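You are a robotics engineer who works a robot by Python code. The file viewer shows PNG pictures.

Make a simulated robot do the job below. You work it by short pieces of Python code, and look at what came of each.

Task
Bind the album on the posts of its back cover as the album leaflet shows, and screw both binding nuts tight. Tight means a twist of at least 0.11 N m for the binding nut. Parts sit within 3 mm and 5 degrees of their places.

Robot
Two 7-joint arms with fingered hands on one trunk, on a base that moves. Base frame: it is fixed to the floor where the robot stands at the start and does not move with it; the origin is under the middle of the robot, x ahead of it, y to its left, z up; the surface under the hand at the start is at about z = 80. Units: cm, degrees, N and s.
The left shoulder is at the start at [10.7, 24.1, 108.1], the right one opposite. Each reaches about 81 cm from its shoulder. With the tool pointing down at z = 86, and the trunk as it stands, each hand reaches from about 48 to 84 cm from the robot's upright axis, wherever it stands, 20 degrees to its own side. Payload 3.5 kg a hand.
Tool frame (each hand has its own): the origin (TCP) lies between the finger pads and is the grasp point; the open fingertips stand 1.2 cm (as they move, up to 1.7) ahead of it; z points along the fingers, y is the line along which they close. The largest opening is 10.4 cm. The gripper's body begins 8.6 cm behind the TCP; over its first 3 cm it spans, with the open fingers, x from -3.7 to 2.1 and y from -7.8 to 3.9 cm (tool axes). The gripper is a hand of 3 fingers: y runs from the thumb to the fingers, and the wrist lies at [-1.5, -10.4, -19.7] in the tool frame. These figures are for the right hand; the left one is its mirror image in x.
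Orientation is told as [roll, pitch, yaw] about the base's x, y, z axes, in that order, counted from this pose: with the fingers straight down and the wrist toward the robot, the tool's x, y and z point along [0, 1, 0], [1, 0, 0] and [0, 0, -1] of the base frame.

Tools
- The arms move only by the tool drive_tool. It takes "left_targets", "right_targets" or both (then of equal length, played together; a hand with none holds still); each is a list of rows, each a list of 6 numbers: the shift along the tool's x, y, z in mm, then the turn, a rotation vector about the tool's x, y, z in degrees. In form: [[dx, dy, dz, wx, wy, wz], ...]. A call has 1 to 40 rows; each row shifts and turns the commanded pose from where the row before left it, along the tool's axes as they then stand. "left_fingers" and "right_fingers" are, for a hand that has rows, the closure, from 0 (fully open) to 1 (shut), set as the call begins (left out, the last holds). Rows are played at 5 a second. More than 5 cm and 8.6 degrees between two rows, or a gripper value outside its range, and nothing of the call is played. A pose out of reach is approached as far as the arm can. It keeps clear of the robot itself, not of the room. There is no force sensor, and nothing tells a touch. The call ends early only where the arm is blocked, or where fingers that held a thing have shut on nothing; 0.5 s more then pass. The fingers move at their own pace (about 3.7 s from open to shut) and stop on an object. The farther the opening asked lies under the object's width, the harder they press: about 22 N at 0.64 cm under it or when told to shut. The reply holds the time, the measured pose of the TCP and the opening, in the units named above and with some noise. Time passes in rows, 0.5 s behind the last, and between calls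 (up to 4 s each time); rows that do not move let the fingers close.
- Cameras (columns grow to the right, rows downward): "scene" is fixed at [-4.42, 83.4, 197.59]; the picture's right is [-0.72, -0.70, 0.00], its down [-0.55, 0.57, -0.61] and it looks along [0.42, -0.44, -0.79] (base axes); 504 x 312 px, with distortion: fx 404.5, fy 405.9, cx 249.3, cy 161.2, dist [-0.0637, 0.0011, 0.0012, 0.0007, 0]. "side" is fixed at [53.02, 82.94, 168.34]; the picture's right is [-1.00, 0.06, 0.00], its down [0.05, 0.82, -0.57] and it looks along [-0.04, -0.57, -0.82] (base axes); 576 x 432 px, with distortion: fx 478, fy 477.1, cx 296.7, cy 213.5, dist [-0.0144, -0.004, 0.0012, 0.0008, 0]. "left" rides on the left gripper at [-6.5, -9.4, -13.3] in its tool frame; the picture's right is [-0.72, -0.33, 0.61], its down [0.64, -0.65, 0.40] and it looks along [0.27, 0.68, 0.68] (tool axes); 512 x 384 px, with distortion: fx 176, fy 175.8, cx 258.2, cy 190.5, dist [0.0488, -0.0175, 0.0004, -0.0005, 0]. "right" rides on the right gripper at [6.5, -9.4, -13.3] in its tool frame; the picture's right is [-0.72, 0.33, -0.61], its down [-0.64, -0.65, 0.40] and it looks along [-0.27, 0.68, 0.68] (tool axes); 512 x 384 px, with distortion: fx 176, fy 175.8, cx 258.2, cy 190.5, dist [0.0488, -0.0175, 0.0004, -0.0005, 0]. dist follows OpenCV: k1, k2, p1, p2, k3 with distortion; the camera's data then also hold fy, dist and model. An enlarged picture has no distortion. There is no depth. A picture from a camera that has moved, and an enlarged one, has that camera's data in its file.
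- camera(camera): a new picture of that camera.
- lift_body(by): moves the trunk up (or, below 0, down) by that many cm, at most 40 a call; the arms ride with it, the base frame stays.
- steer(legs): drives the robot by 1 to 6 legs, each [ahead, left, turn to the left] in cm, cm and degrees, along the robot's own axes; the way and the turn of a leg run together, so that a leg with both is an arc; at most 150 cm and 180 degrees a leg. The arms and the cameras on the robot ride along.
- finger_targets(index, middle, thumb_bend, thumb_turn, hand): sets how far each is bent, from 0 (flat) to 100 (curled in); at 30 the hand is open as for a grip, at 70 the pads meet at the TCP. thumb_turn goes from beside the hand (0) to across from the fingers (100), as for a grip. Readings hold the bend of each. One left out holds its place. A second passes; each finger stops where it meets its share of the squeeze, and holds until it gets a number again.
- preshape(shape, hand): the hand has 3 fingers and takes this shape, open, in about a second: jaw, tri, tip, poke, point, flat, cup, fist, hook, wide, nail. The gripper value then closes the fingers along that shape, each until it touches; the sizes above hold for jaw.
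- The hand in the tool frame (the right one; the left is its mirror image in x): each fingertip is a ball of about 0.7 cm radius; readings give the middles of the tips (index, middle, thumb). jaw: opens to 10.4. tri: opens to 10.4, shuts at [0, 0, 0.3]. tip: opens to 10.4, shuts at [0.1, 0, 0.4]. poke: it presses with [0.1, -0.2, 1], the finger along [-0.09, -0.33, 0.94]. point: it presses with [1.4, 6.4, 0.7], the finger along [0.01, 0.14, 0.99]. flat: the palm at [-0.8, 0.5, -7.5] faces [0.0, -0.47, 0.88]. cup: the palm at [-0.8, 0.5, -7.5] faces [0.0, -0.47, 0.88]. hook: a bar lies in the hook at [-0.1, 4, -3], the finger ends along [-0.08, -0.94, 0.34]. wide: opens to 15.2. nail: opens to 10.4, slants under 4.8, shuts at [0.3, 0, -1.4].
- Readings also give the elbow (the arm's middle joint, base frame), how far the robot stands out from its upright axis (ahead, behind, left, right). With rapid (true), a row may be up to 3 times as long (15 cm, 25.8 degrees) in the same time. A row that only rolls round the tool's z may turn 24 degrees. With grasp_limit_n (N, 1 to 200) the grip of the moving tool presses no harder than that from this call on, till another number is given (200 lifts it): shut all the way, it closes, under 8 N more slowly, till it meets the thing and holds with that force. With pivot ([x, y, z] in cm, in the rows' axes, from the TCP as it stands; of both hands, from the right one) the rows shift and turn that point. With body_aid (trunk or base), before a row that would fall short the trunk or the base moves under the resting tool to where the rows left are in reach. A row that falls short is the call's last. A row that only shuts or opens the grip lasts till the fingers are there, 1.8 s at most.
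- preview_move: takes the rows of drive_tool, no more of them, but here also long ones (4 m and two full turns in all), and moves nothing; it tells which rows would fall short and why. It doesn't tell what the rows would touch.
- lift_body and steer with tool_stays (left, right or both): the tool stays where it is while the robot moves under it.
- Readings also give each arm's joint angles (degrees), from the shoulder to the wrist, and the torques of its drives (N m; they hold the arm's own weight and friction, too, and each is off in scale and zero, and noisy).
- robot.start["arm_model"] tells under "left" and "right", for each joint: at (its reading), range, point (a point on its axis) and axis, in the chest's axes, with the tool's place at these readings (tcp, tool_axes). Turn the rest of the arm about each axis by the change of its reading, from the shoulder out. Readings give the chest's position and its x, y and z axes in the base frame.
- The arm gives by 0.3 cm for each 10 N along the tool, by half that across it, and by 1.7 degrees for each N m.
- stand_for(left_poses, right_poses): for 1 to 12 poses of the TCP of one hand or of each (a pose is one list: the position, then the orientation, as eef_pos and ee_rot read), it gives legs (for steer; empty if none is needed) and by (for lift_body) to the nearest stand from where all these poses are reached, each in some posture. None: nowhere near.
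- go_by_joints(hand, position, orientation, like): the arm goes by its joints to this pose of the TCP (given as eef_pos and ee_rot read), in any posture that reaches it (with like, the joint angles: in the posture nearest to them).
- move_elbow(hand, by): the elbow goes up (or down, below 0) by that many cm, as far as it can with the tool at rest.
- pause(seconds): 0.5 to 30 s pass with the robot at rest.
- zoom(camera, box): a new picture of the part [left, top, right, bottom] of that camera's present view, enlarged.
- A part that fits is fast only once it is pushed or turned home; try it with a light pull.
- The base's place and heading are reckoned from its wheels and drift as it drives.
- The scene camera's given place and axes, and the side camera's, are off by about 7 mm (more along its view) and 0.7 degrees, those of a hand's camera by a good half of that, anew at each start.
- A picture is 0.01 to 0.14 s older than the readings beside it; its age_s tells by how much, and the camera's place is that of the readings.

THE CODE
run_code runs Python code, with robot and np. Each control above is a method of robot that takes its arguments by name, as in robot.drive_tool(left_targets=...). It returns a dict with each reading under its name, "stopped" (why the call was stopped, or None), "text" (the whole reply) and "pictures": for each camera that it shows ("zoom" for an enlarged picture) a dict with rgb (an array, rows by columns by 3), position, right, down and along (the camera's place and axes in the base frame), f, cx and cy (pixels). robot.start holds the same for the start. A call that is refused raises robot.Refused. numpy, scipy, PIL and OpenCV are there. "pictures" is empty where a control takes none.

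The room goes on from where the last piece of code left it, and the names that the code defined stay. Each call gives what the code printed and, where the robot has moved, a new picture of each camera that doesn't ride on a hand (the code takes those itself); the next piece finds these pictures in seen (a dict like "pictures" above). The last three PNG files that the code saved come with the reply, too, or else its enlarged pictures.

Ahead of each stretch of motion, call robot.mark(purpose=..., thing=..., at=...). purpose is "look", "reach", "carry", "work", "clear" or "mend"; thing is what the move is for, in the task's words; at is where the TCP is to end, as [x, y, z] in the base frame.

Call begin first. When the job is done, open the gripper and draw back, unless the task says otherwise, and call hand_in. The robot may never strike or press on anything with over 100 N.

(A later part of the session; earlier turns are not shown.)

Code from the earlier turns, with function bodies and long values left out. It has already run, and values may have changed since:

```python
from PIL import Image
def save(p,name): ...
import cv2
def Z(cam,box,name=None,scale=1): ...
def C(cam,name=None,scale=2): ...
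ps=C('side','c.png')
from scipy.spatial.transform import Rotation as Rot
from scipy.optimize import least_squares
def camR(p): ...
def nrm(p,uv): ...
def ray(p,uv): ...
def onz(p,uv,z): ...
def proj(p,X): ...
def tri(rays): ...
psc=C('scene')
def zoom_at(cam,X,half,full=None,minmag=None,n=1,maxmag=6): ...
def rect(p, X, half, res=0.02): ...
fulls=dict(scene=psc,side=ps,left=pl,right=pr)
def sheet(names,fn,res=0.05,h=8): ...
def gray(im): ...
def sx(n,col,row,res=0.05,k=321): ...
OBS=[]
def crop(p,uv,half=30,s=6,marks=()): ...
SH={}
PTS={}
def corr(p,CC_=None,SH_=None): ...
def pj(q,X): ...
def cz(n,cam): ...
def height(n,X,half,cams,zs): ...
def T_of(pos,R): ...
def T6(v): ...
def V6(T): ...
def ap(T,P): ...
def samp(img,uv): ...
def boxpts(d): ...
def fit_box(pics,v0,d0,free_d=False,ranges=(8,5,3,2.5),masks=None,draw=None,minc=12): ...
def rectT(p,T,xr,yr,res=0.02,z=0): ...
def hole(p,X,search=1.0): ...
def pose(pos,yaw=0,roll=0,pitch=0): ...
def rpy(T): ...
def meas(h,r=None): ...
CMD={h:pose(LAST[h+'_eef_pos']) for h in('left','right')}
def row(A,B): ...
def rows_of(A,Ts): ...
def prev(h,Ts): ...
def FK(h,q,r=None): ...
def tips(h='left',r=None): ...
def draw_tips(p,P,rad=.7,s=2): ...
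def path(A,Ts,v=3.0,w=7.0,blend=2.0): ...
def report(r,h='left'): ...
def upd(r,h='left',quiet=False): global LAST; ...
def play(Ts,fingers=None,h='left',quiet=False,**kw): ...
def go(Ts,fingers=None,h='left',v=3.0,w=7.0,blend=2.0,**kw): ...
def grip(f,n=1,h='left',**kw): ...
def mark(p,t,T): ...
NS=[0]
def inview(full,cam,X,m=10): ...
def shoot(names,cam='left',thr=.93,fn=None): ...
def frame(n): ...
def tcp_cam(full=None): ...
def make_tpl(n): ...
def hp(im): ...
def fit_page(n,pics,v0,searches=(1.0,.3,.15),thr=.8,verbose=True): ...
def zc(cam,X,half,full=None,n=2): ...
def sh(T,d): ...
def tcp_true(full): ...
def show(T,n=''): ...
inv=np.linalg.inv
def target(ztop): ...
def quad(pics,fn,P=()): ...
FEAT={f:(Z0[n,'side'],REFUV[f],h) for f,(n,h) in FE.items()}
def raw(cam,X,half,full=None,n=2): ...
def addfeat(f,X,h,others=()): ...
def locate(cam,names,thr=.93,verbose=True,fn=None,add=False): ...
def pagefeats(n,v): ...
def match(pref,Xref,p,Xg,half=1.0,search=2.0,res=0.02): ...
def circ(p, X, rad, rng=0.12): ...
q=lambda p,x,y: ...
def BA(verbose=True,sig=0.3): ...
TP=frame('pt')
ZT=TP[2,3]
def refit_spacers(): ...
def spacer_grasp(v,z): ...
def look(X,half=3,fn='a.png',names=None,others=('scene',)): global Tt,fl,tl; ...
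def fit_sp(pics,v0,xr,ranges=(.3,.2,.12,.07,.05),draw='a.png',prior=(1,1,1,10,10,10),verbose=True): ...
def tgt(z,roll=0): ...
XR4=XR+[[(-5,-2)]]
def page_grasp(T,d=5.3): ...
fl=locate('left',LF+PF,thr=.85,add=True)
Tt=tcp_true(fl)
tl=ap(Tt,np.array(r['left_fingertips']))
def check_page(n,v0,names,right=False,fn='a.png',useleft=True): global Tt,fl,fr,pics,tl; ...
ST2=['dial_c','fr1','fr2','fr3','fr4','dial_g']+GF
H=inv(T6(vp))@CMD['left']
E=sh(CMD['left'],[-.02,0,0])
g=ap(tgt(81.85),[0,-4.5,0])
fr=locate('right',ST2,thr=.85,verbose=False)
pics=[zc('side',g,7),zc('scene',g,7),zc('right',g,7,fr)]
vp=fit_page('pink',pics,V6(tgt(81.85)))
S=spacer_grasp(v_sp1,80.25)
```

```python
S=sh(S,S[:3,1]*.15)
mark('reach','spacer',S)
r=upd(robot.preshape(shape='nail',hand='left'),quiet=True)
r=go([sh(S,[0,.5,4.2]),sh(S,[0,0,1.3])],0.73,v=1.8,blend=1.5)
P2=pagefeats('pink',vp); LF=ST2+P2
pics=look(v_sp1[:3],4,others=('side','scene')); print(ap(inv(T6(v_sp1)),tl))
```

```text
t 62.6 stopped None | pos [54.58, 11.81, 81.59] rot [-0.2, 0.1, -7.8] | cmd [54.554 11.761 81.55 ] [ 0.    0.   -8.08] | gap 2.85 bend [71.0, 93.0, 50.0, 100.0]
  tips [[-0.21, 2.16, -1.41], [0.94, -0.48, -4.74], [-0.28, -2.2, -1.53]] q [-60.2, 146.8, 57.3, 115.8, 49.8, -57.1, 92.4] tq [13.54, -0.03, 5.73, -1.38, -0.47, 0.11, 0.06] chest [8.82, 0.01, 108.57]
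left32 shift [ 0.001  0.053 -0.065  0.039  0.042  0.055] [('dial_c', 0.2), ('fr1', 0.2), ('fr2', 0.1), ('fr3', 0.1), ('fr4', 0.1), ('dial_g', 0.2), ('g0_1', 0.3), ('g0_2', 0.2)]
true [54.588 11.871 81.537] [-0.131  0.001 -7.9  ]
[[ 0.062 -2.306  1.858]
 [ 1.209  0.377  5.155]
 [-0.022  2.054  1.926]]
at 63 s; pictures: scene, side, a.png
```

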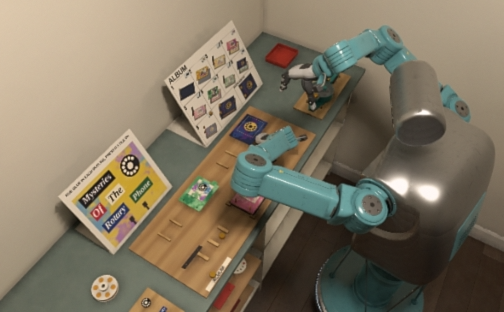

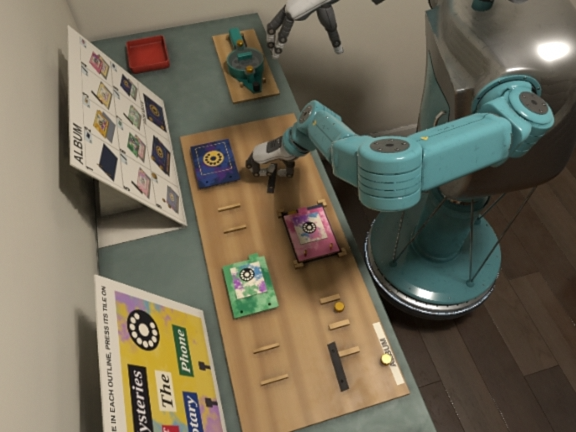

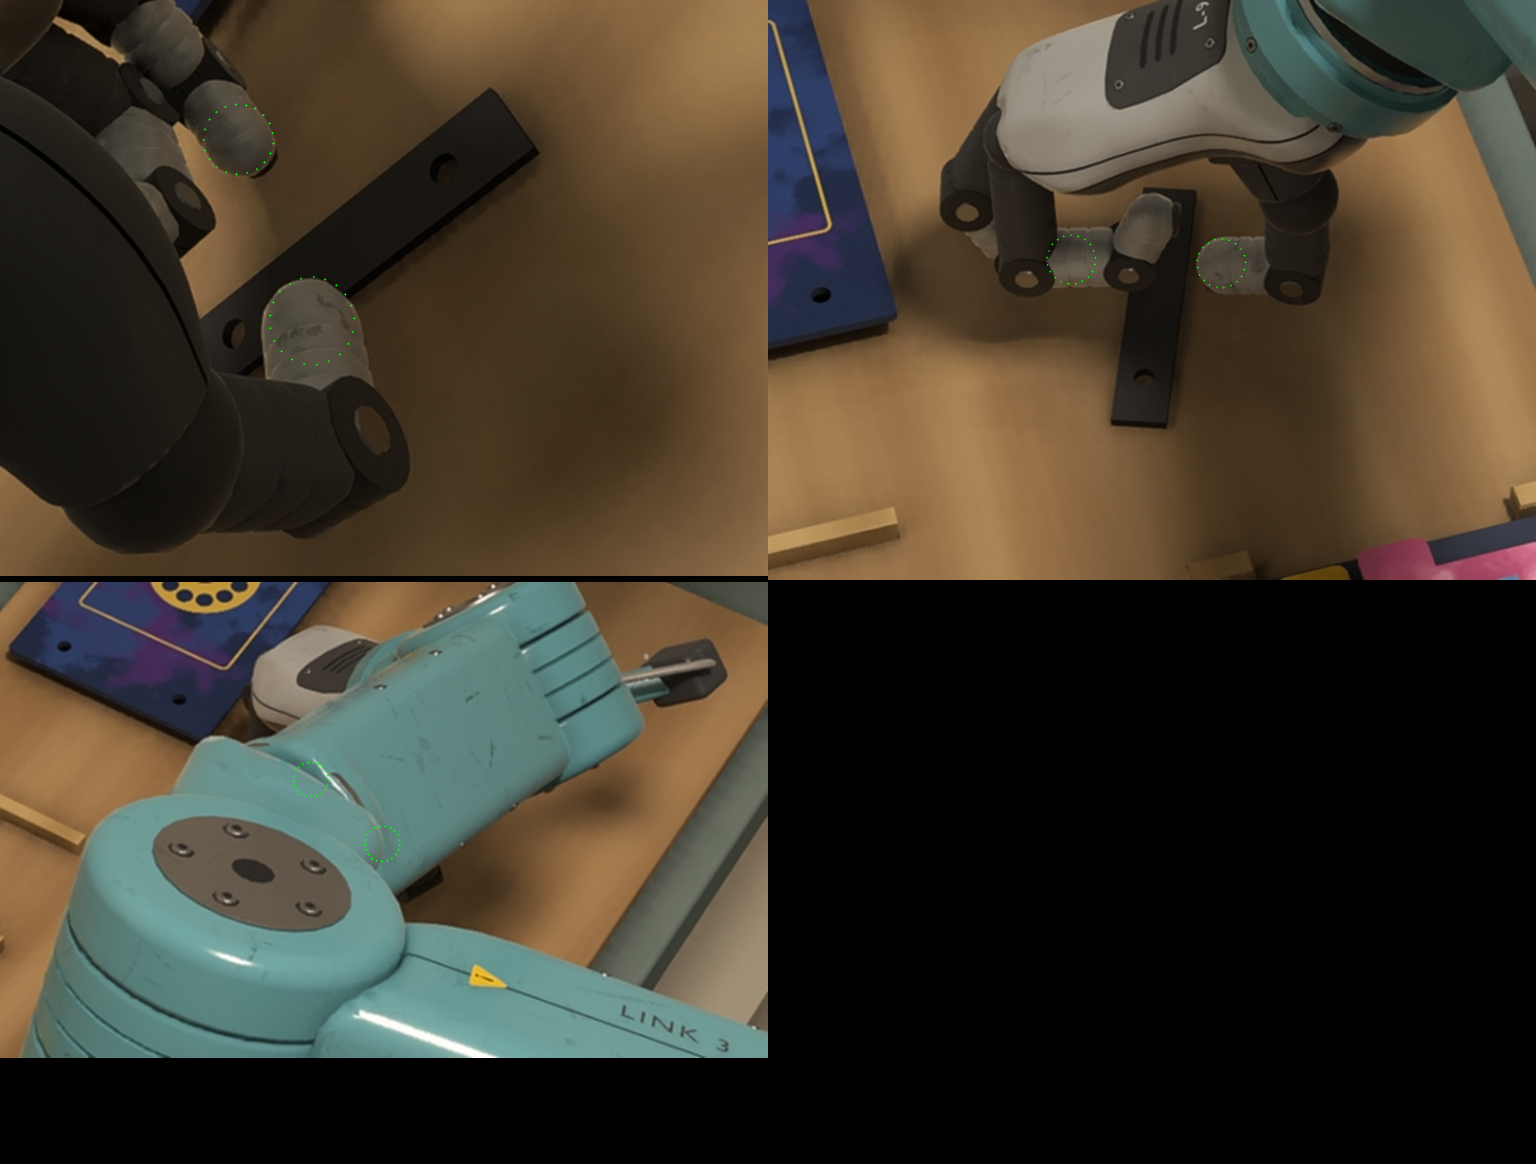

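```python
print('thumb IP',ap(inv(Tt),onz(pics[1],q(pics[1],1291,289),83.2)))
S=sh(S,[0,-.05,0])
r=go(S,v=1.0)
S=sh(S,[0,0,-.05])
r=play([S,S,S],1,grasp_limit_n=5)
pics=look(v_sp1[:3],3,others=('side',)); print(ap(inv(T6(v_sp1)),tl))
```

```text
thumb IP [ 0.651 -4.32  -1.664]
t 63.6 stopped None | pos [54.55, 11.61, 80.33] rot [-0.1, 0.1, -7.8] | cmd [54.554 11.711 80.25 ] [ 0.    0.   -8.08] | gap 2.85 bend [71.0, 93.0, 50.0, 100.0]
  tips [[-0.21, 2.16, -1.41], [0.94, -0.48, -4.74], [-0.28, -2.2, -1.53]] q [-63.0, 146.6, 58.4, 115.4, 47.5, -57.9, 92.6] tq [13.18, -0.69, 5.42, -0.85, -0.51, 0.09, 0.01] chest [8.82, 0.01, 108.52]
t 65.5 stopped None | pos [54.66, 11.87, 80.21] rot [-0.1, 0.1, -7.8] | cmd [54.554 11.711 80.2  ] [ 0.    0.   -8.08] | gap 0.98 bend [74.0, 97.0, 50.0, 100.0]
  tips [[-0.29, 1.21, -1.31], [0.89, -0.33, -5.28], [-0.34, -1.54, -1.47]] q [-63.1, 146.6, 58.3, 115.3, 47.3, -57.8, 92.7] tq [13.01, -0.56, 5.57, -1.04, -0.42, 0.02, 0.06] chest [8.75, -0.0, 108.6]
left33 shift [-0.003  0.108 -0.079 -0.085 -0.072  0.106] [('dial_c', 0.2), ('fr1', 0.1), ('fr2', 0.0), ('fr3', 0.2), ('fr4', 0.1), ('g0_1', 0.3), ('g0_2', 0.3)]
true [54.495 11.798 80.222] [-0.102 -0.079 -7.928]
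[[-0.106 -1.29   0.432]
 [ 1.074  0.306  4.38 ]
 [-0.163  1.462  0.555]]
at 66 s; pictures: scene, side, a.png
```

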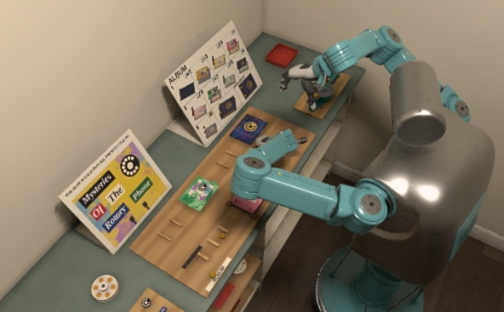

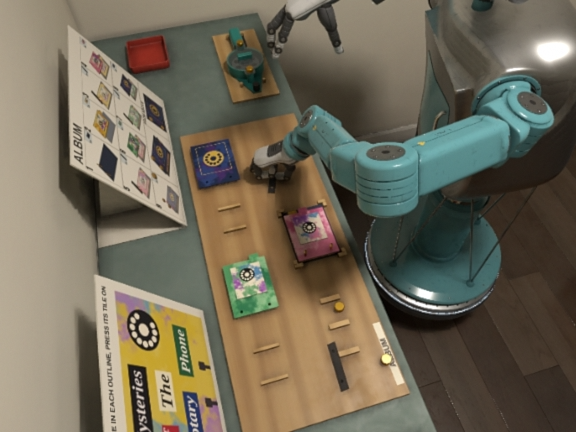

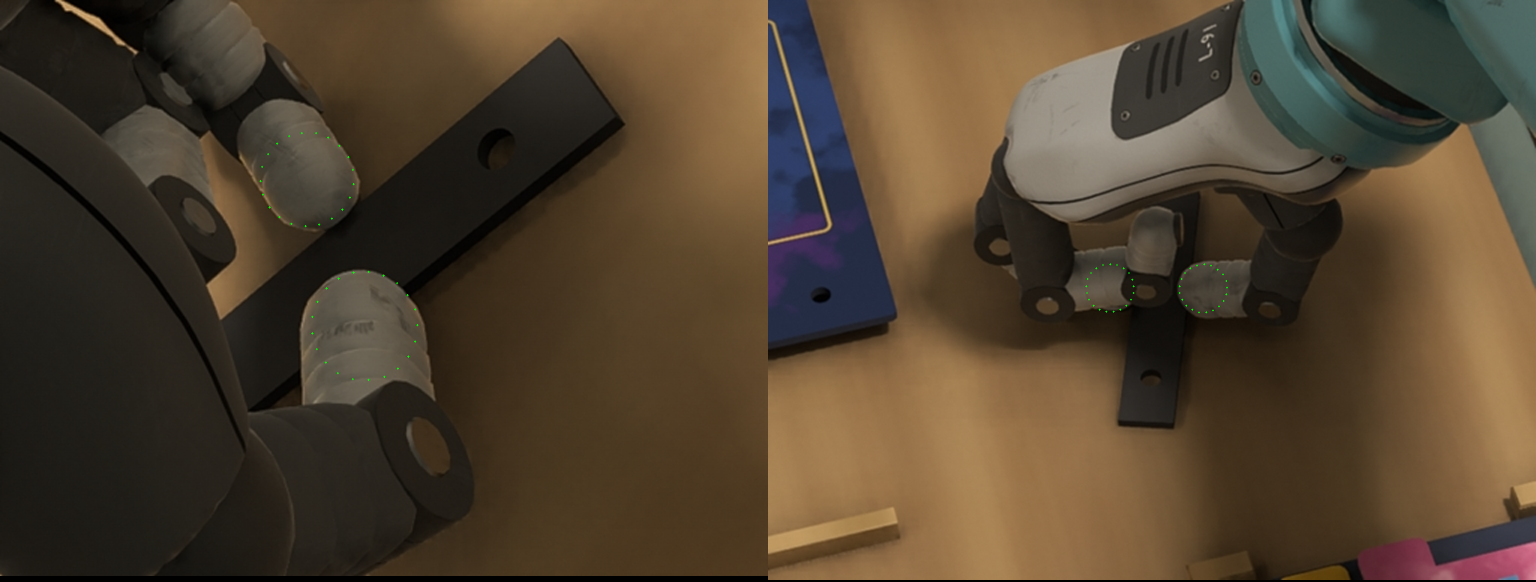

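```python
E=pose([45.68,32.76,ZT-.05],-77.5)
mark('carry','spacer',sh(E,[0,0,-2.3]))
up=[sh(S,[0,0,z]) for z in(.6,1.4,2.2)]
Ts=up+path(up[-1],[pose([53.5,14,84.6],-15),sh(E,[0,0,1.3]),E],v=2.2,w=6,blend=1.2)
r=play(Ts)
X=tgt(ZT+.75)[:3,3]
def check_sp(v0,xr=None,ranges=(.3,.2,.12,.07,.05)):
    global pics,fr
    pics=look(v0[:3],4,others=('scene','side')); fr=locate('right',LF,thr=.85,verbose=False); pics.append(zc('right',v0[:3],5,fr))
    return fit_sp(pics,v0,xr or XR4,ranges)
vs=check_sp(V6(tgt(ZT+.75,-2))); print(V6(TP))
```

```text
t 69.5 stopped None | pos [45.67, 32.74, 83.84] rot [-0.3, 0.0, -77.3] | cmd [45.68 32.76 83.76] [  0.    0.  -77.5] | gap 0.97 bend [74.0, 99.0, 50.0, 100.0]
  tips [[-0.29, 1.21, -1.31], [0.88, -0.19, -5.57], [-0.34, -1.54, -1.47]] q [-48.7, 103.6, 49.1, 105.5, 127.3, -54.9, -66.3] tq [8.61, 4.03, 5.89, -0.77, 0.41, 0.2, 0.11] chest [8.67, 0.08, 108.63]
left34 shift [-0.039  0.023  0.077 -0.06   0.069  0.05 ] [('dial_g', 0.2), ('g0_0', 0.2), ('g0_1', 0.1), ('g0_2', 0.3), ('p2_2', 0.3), ('p2_3', 0.2)]
true [45.672 32.773 83.738] [ -0.243  -0.13  -77.449]
spacer [45.456 33.002 84.641 -0.707 -1.208 12.973] n [92, 84, 59, 69] res [0.19, 0.12, 0.14, 0.14] sd [0.002 0.003 0.006 0.179 0.106 0.06 ]
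[45.489 32.823 83.81   0.     0.    12.795]
at 70 s; pictures: scene, side, a.png
```

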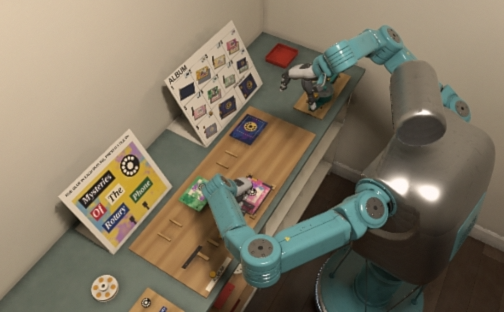

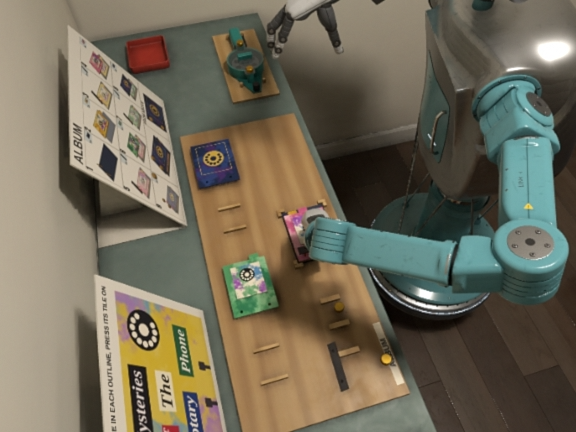

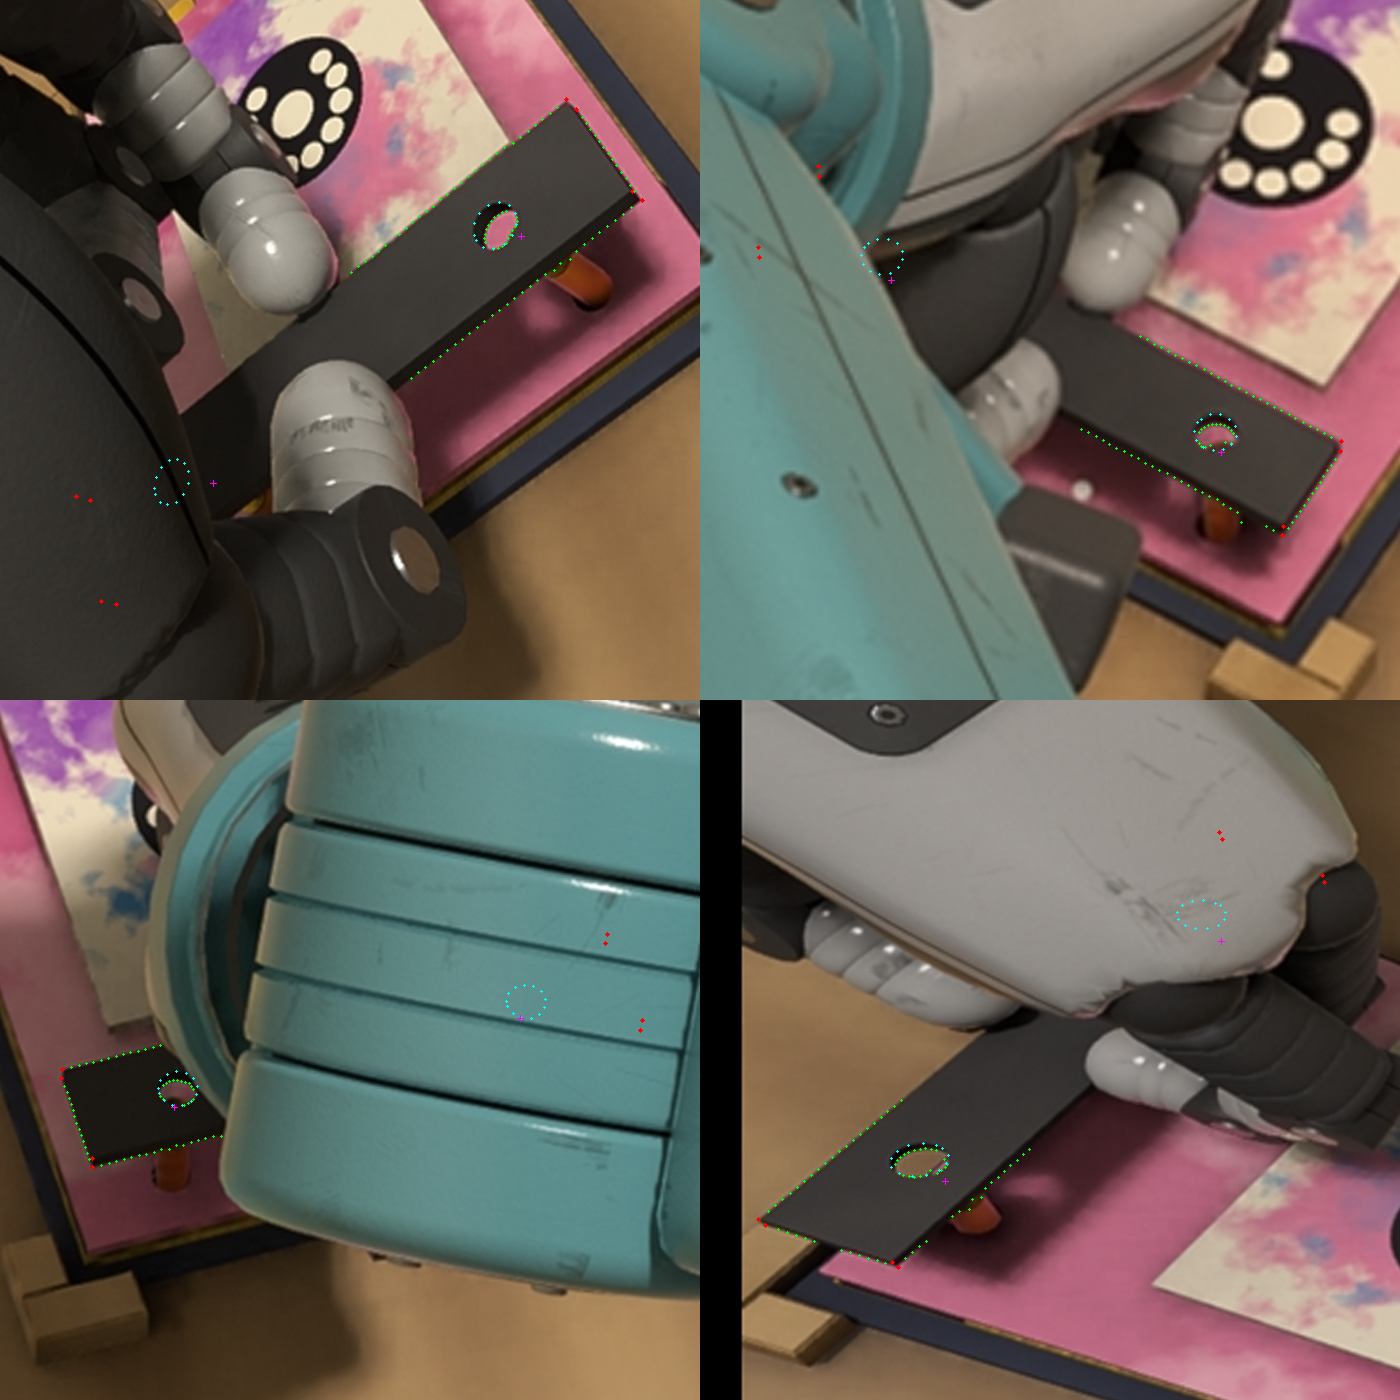

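```python
v_=vs.copy(); v_[4]*=.7
H=inv(T6(v_))@CMD['left']; ro=vs[3]
r=play([tgt(ZT+z,ro)@H for z in(.62,.48,.35,.2,0,-.25)],quiet=True)
vs=check_sp(V6(tgt(ZT-.25,ro))); print(V6(TP))
```

```text
left36 shift [-0.099 -0.047  0.021 -0.021  0.092  0.092] [('fr3', 0.3), ('dial_g', 0.0), ('g0_0', 0.7), ('g0_1', 0.5), ('g0_2', 0.1), ('p2_2', 0.2), ('p2_3', 0.3)]
true [45.652 32.502 82.651] [ -1.065  -0.256 -77.706]
spacer [45.445 32.737 83.528 -0.201 -4.036 12.765] n [77, 65, 49, 46] res [0.07, 0.18, 0.08, 0.19] sd [0.002 0.003 0.005 0.167 0.099 0.06 ]
[45.489 32.823 83.81   0.     0.    12.795]
at 71 s; pictures: scene, side, a.png
```

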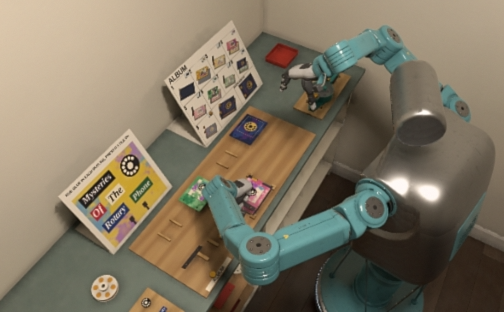

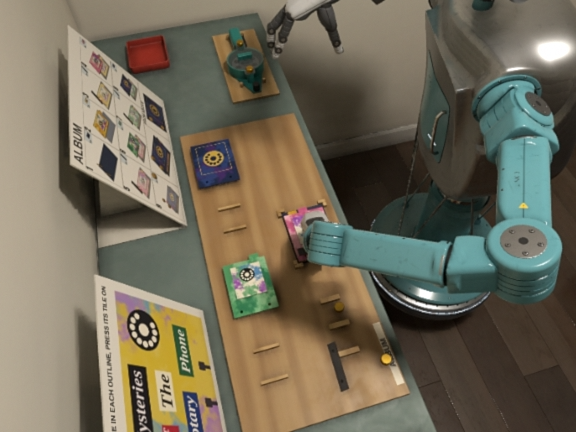

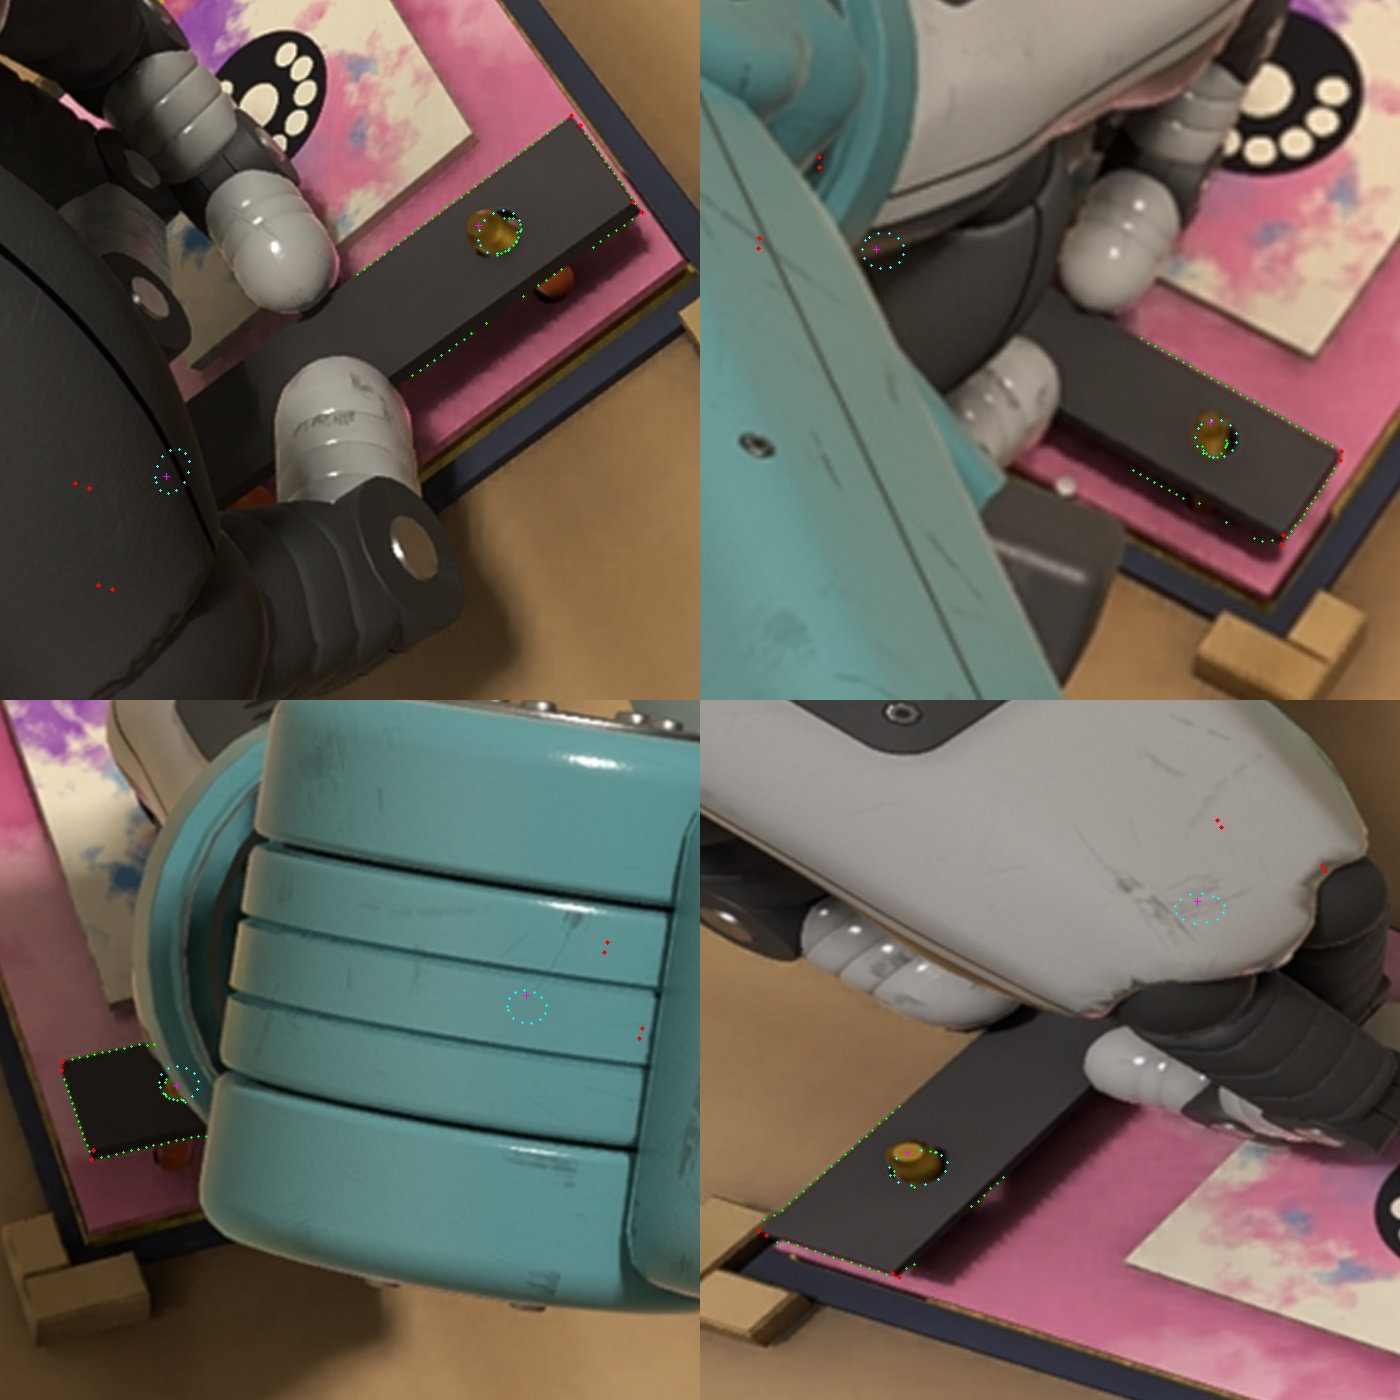

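```python
E0=sh(CMD['left'],[.04,.075,0]); E=sh(E0,[0,0,82.4-83.53])
r=play([E0]+path(E0,[E],v=.5))
mark('clear','spacer',sh(E,[0,0,5]))
r=grip(.73,1,quiet=True)
r=go(pose(E[:3,3]+[0,0,5.0],-77.5),v=2,quiet=True)
vs=check_sp(V6(tgt(82.14)))
```

```text
t 72.4 stopped None | pos [45.73, 32.59, 81.66] rot [-1.2, -0.1, -77.6] | cmd [45.739 32.652 81.546] [ -0.845  -0.007 -77.678] | gap 0.97 bend [74.0, 99.0, 50.0, 100.0]
  tips [[-0.29, 1.21, -1.31], [0.88, -0.19, -5.57], [-0.34, -1.54, -1.47]] q [-52.0, 105.3, 48.1, 104.1, 128.9, -52.1, -69.3] tq [8.42, 3.7, 6.0, -0.9, 0.47, 0.18, 0.01] chest [8.67, 0.08, 108.63]
left38 shift [-0.123 -0.027 -0.063 -0.009 -0.014  0.107] [('dial_g', 0.3), ('g0_0', 0.2), ('g0_1', 0.1), ('g0_2', 0.2), ('p2_0', 0.4), ('p2_2', 0.3), ('p2_3', 0.1), ('p2_4', 0.1)]
true [45.67  32.601 86.562] [ -0.152  -0.336 -77.676]
spacer [45.473 32.838 82.174  2.145  0.088 12.337] n [60, 55, 45, 43] res [0.11, 0.23, 0.15, 0.35] sd [0.003 0.008 0.013 0.2   0.233 0.126]
at 75 s; pictures: scene, side, a.png
```

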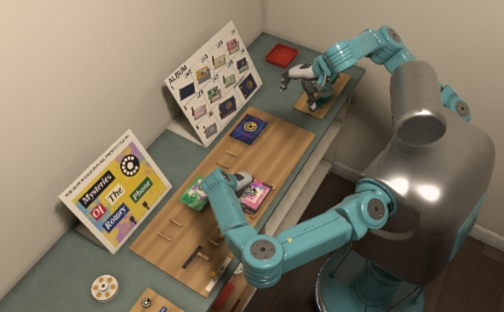

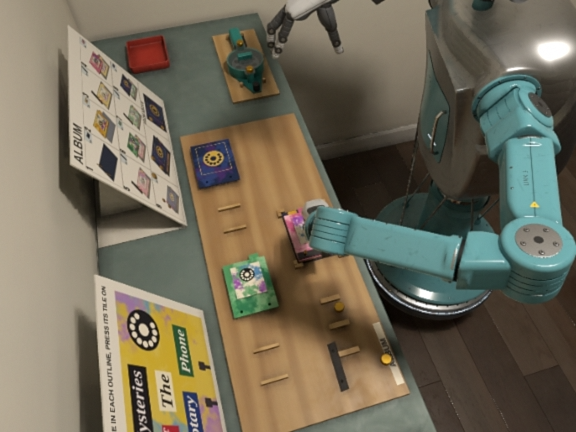

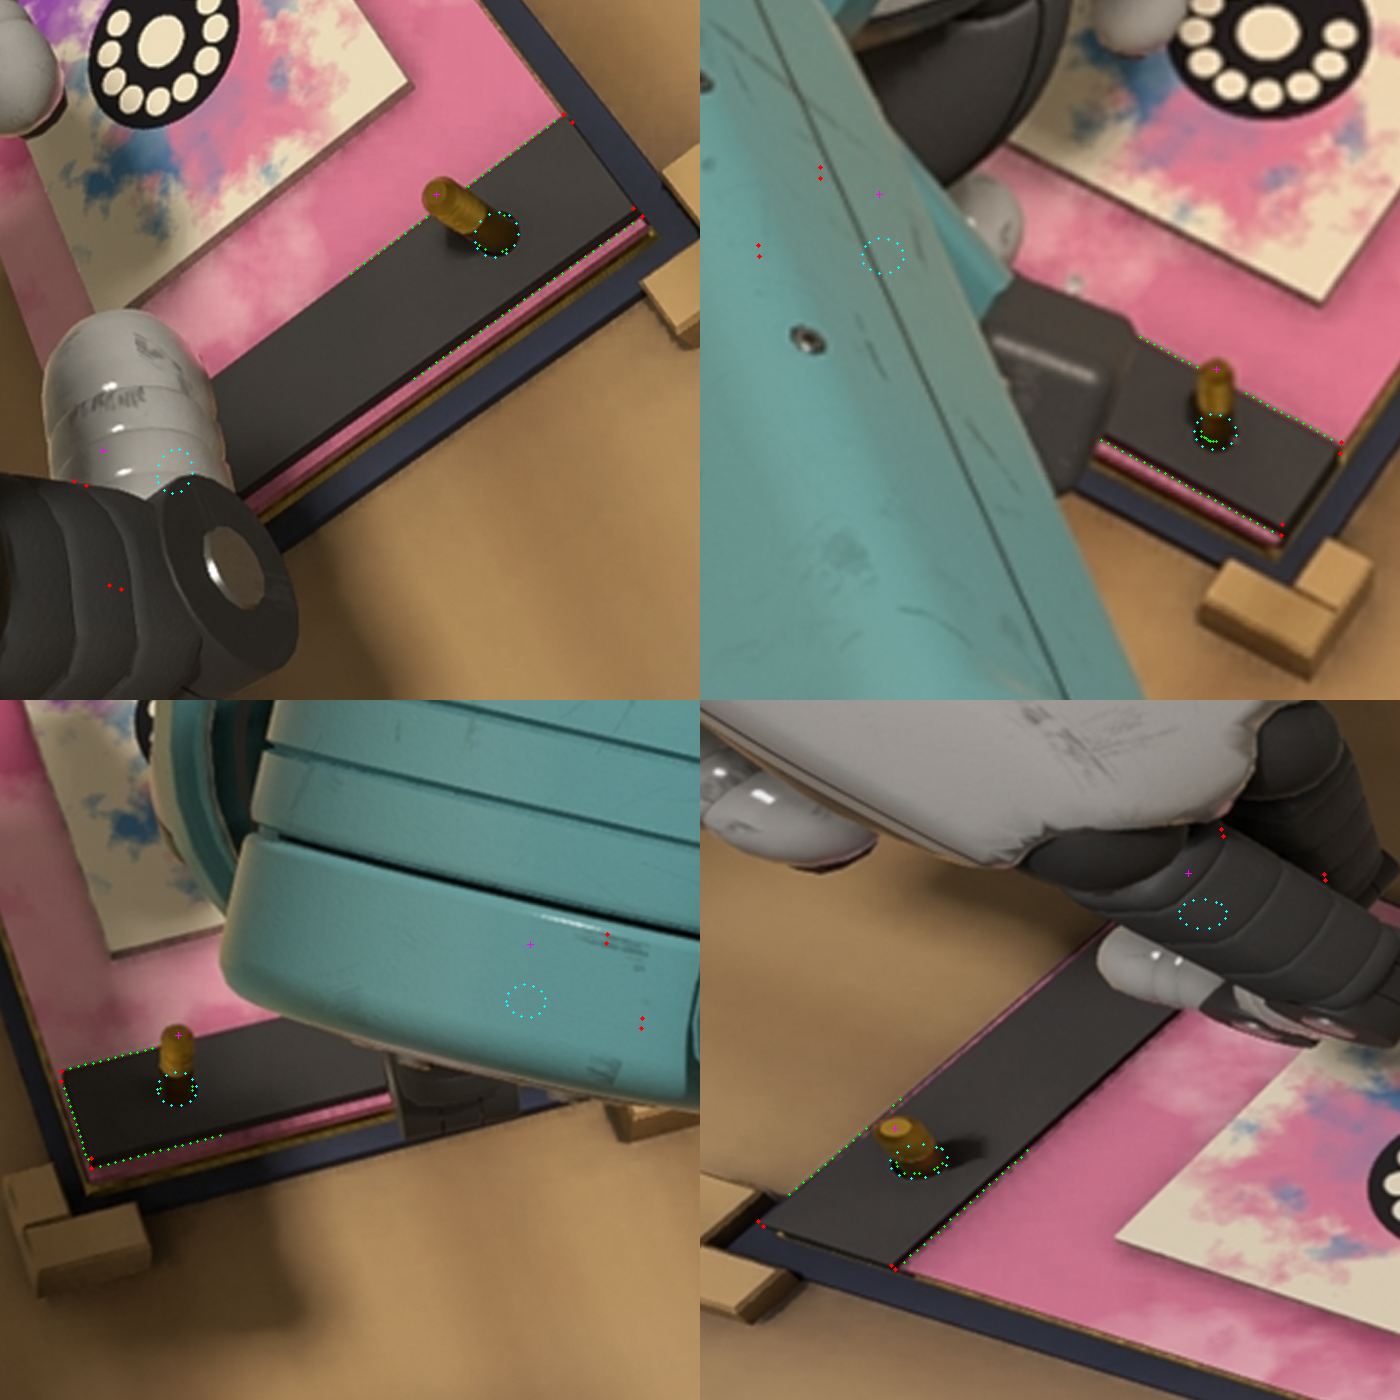

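```python
cs_=corr({**ps,'cam':'side'}); cc_=corr({**psc,'cam':'scene'})
def t2(a,b): return tri([ray(cs_,a),ray(cc_,b)])
LC=[t2((187,226),(205.5,147)),t2((70,166),(163,82.5)),t2((68,26),(232,21))]; print(LC)
PC=[t2((202.5,310),(173,187)),t2((94.5,275),(131,128.5))]; print(PC)
def plane(o,a,b):
    x=(a-o)/np.linalg.norm(a-o); y=b-(b@x)*x; y/=np.linalg.norm(y); return T_of(o,np.array([x,y,np.cross(x,y)]).T)
TL=plane(LC[0][0],LC[1][0],LC[1][0]-LC[2][0]); TPo=plane(PC[0][0],PC[1][0],TL[:3,1].copy()); print(V6(TL),V6(TPo))
a=zc('scene',ap(TL,[15,-15,0]),16); b=zc('scene',ap(TPo,[12,14,0]),16)
Image.fromarray(np.hstack([rectT(a,TL,(-1,33),(-38,1),.05),rectT(b,TPo,(-1,33),(-1,34),.05)])).save('a.png')
```

```text
[(array([73.373, 24.277, 81.514]), [0.04, 0.04]), (array([ 88.362,  27.39 , 106.092]), [0.22, 0.22]), (array([ 97.665, -14.449, 105.8  ]), [0.1, 0.1])]
[(array([69.357, 43.48 , 79.747]), [0.08, 0.08]), (array([ 82.608,  46.018, 101.678]), [0.13, 0.13])]
[ 73.373  24.277  81.514   0.888 -58.083  11.733] [ 69.357  43.48   79.747   1.646 -58.401  10.843]
at 75 s; pictures: a.png
```

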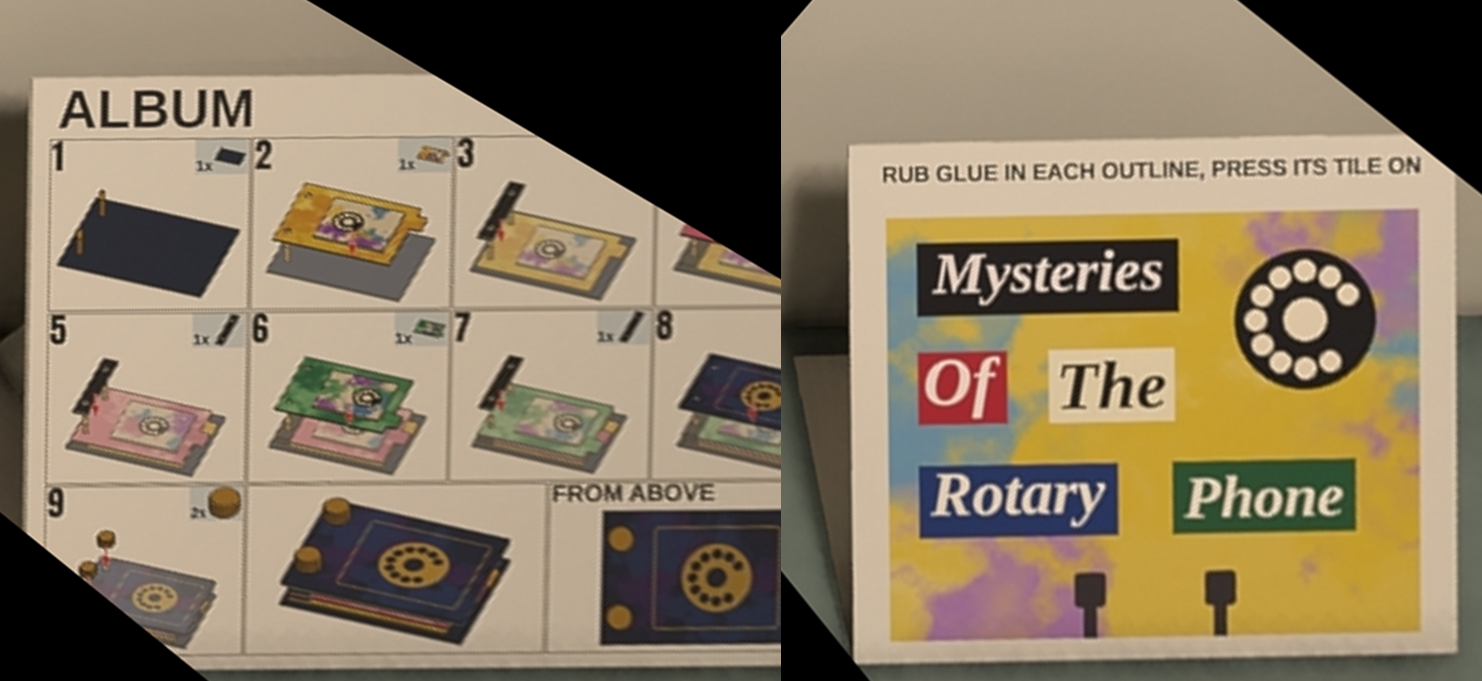

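```python
RL=Rot.from_euler('xyz',[0,-58.2,12.75],degrees=True).as_matrix(); FR={}
def matchR(pref,X,p,R,half,search,res=.03):
    m_=15; T_=T_of(X,R); a=half+m_*res; a=round(a/res)*res; b=a+round(search/res)*res
    T=hp(rectT(pref,T_,(-a,a),(-a,a),res))[m_:-m_,m_:-m_]; I=hp(rectT(p,T_,(-b,b),(-b,b),res))[m_:-m_,m_:-m_]
    Rr=cv2.matchTemplate(I,T,cv2.TM_CCOEFF_NORMED); _,m,_,(c,r)=cv2.minMaxLoc(Rr); sub=lambda a,b,c:0.5*(a-c)/(a-2*b+c); rr,cc=r,c
    if 0<r<Rr.shape[0]-1 and 0<c<Rr.shape[1]-1: rr=r+sub(*Rr[r-1:r+2,c]);cc=c+sub(*Rr[r,c-1:c+2])
    else: m=0
    n=(Rr.shape[0]-1)/2
    return pj(p,ap(T_,[-(rr-n)*res,-(cc-n)*res,0])),m
def locate(cam,names,thr=.85,verbose=True,fn=None,add=False,search=1.0,pri=1):
    NS[0]+=1; sid=cam+str(NS[0]); full=C(cam,fn); full['cam']=cam; full['shot']=sid; ob=[]
    for f in names:
        if not inview(full,cam,PTS[f]): continue
        rp,ruv,h=FEAT[f]; p=zoom_at(cam,PTS[f],h+1.2,full); p['shot']=sid
        ref=corr(rp); o,d=ray(ref,ruv); X=o+d*((PTS[f]-o)@d)
        uv,m=matchR(ref,X,corr(p),FR.get(f,np.eye(3)),h,search,.03 if f in FR else .02)
        if m>thr: ob.append((f,p,uv))
    s=least_squares(lambda x:np.concatenate([(pj(corr(p,None,{sid:x}),PTS[f])-uv)/.3 for f,p,uv in ob]+[x/np.array([.1,.1,.1,.15,.15,.15])/pri]),np.zeros(6),loss='soft_l1',f_scale=2)
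    SH[sid]=s.x
    if verbose: print(sid,'shift',s.x,[(f,round(float(np.linalg.norm(pj(corr(p),PTS[f])-uv)),1)) for f,p,uv in ob])
    full['ob']=ob
    if add: OBS.extend(ob)
    return full
LM=[]
OBS.extend(fl['ob']); OBS.extend(fr['ob'])
for i,(T_,y0,c,r_) in enumerate([(TL,1,150,110),(TL,1,347,222),(TL,1,550,250),(TL,1,152,428),(TL,1,365,400),(TL,1,152,598),(TL,1,412,565),(TL,1,716,578),(TL,1,760,395),(TL,1,755,222),(TL,1,560,425),(TPo,34,1305-781,320),(TPo,34,1265-781,497),(TPo,34,1020-781,497)]):
    f=f'L{i}'; X=ap(T_,[33-r_*.05,y0-c*.05,0]); p=raw('scene',X,3); uv=pj(corr(p),X); ob=[(f,p,uv)]; s=''
    for cam,full in(('side',None),('left',fl),('right',fr)):
        if not inview(full or fulls[cam],cam,X): continue
        q_=raw(cam,X,3,full); u,m=matchR(corr(p),X,corr(q_),RL,1.5,1.5); s+=f' {cam} {m:.2f}'
        if m>.88: ob.append((f,q_,u))
    print(f,s)
    if len(ob)>1: FEAT[f]=(p,uv,1.5); FR[f]=RL; PTS[f]=tri([ray(corr(p),u) for _,p,u in ob])[0]; OBS.extend(ob); LM.append(f)
BA()
TP=frame('pt'); ZT=TP[2,3]; print(V6(TP)); refit_spacers()
```

```text
L0  side 0.99 right 0.99
L1  side 0.98 left 0.00 right 0.97
L2  side 0.97 left 0.79 right 0.98
L3  side 0.96 left 0.19 right 0.99
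L4  side 0.97 left 0.24 right 0.98
L5  side 0.95 left 0.32 right 0.97
L6  side 0.97 left 0.14 right 0.98
L7  side 0.96 left 0.00 right 0.26
L8  side 0.97 left 0.94 right 0.00
L9  side 0.98 left 0.92 right 0.19
L10  side 0.96 left 0.17 right 0.71
L11  side 0.99 right 0.92
L12  side 0.99 right 0.98
L13  side 0.89
scene [0.845 0.001 0.32  0.387 0.318 0.015] [0.162 0.158 0.226 0.051 0.072 0.082]
side [-0.103 -0.229  0.063  0.05  -0.067  0.032] [0.115 0.125 0.183 0.039 0.07  0.082]
left [ 0.004 -0.149  0.084 -0.199  0.133 -0.216] [0.117 0.083 0.129 0.073 0.065 0.076]
right [ 0.011  0.192 -0.094 -0.246 -0.255  0.102] [0.124 0.107 0.142 0.089 0.079 0.087]
left0 [ 0.036  0.021  0.029 -0.024  0.034 -0.054]
left1 [ 0.003 -0.006  0.005  0.041 -0.012 -0.011]
left12 [ 0.046  0.034 -0.058  0.05   0.036  0.063]
left22 [ 0.006 -0.01   0.09  -0.006 -0.008  0.002]
left38 [-0.069 -0.005 -0.057 -0.032  0.002  0.039]
right0 [-0.013  0.007 -0.017 -0.007 -0.009 -0.004]
right11 [-0.014 -0.027  0.002  0.037  0.004  0.014]
right39 [ 0.014  0.008  0.01  -0.002  0.047 -0.023]
dial_c [68.277  5.37  81.875] [0.086 0.087 0.192] [('scene0', 0.0), ('side0', 0.1), ('left0', 0.0), ('right0', 0.1), ('left1', 0.0), ('right11', 0.2), ('right39', 0.1)]
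dial_g [60.362 37.257 82.055] [0.056 0.053 0.191] [('scene0', 0.1), ('side0', 0.2), ('left0', 0.1), ('right0', 0.1), ('left1', 0.1), ('right11', 0.3), ('left12', 0.1), ('left22', 0.1), ('left38', 0.2), ('right39', 0.2)]
lab [34.857 52.686 80.777] [0.054 0.054 0.19 ] [('scene0', 0.1), ('side0', 0.0), ('left0', 0.1)]
nut1 [42.528 45.275 82.064] [0.049 0.048 0.189] [('scene0', 0.5), ('side0', 0.1), ('left0', 0.4), ('left12', 0.9)]
ptF [48.248 33.408 83.755] [0.051 0.05  0.188] [('side0', 0.1), ('left0', 0.2), ('right0', 0.2)]
ptN [42.788 32.166 83.755] [0.051 0.051 0.188] [('side0', 0.2), ('left0', 0.1), ('right0', 0.0), ('left12', 0.2)]
y2_0 [46.671 27.861 81.563] [0.054 0.054 0.19 ] [('side0', 0.0), ('right11', 0.0), ('left12', 0.0)]
[45.518 32.787 83.755  0.     0.    12.822]
sp1 [54.427 11.595 81.063  0.671  0.077 81.929] (0.11, 254)
sp2 [44.056 37.917 81.055  1.322 -0.112 15.336] (0.08, 136)
sp3 [ 44.002  56.589  81.45   33.755  -0.063 100.207] (0.08, 151)
at 75 s; pictures: 969_zoom.png, 970_zoom.png, 971_zoom.png
```

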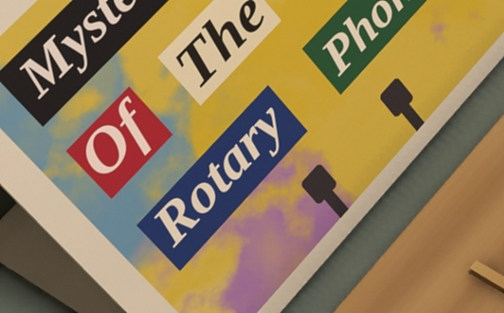

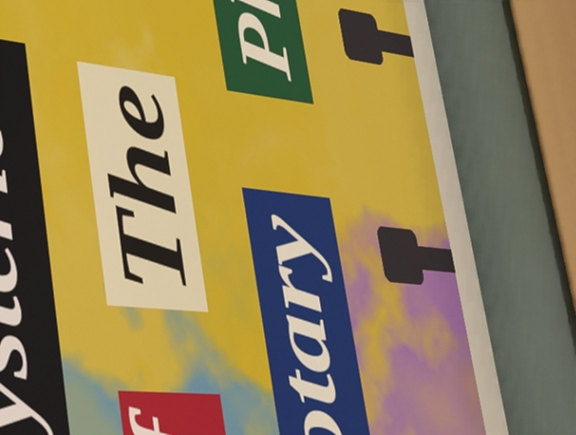

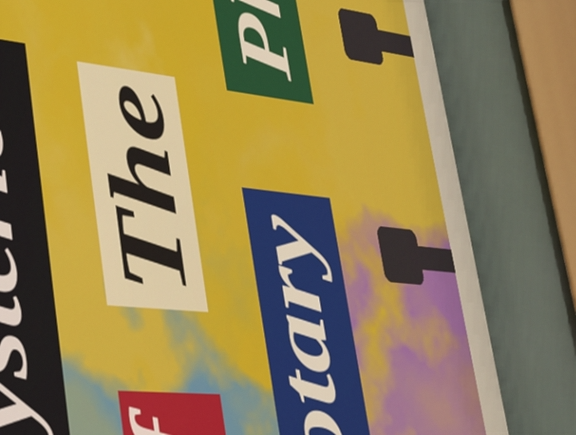

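```python
Tg=frame('green'); G=page_grasp(Tg); G[2,3]=81.93; G=sh(G,[-.03,0,0]); show(G)
mark('reach','green page',G)
r=upd(robot.preshape(shape='jaw',hand='left'),quiet=True)
r=go([sh(G,[-.5,-.3,5.0]),sh(G,[0,0,2])],0.0,w=8)
g=G[:3,3]; CF=['dial_c','fr1','fr2','fr3','fr4']
fl=locate('left',ST2+LM,add=True); Tt=tcp_true(fl); show(Tt,'true')
tl=ap(Tt,np.array(r['left_fingertips'])); print(ap(inv(Tg),tl))
quad([zc('side',g,7),zc('left',g,6,fl)],'a.png',tl)
```

```text
[59.909 39.343 81.93 ] [ 0.   -0.7  12.76]
t 79.6 stopped None | pos [59.97, 39.34, 83.99] rot [-0.1, -0.9, 12.7] | cmd [59.909 39.343 83.93 ] [ 0.   -0.7  12.76] | gap 10.32 bend [31.0, 30.0, 30.0, 97.0]
  tips [[-0.59, 5.66, 0.39], [1.1, 5.89, 0.4], [-0.16, -5.92, 0.12]] q [-44.5, 119.8, 38.5, 101.1, 62.4, -42.4, 68.4] tq [10.97, 3.71, 5.96, -1.75, -0.36, 0.28, 0.05] chest [8.67, 0.07, 108.63]
left40 shift [0.009 0.09  0.    0.023 0.081 0.083] [('dial_g', 0.3), ('g0_0', 0.1), ('g0_2', 0.3), ('L11', 0.0)]
true [59.924 39.395 83.915] [-0.071 -0.907 12.638]
[[ 5.661 -5.849  1.872]
 [ 5.895 -4.159  1.864]
 [-5.921 -5.394  1.958]]
at 80 s; pictures: scene, side, a.png
```

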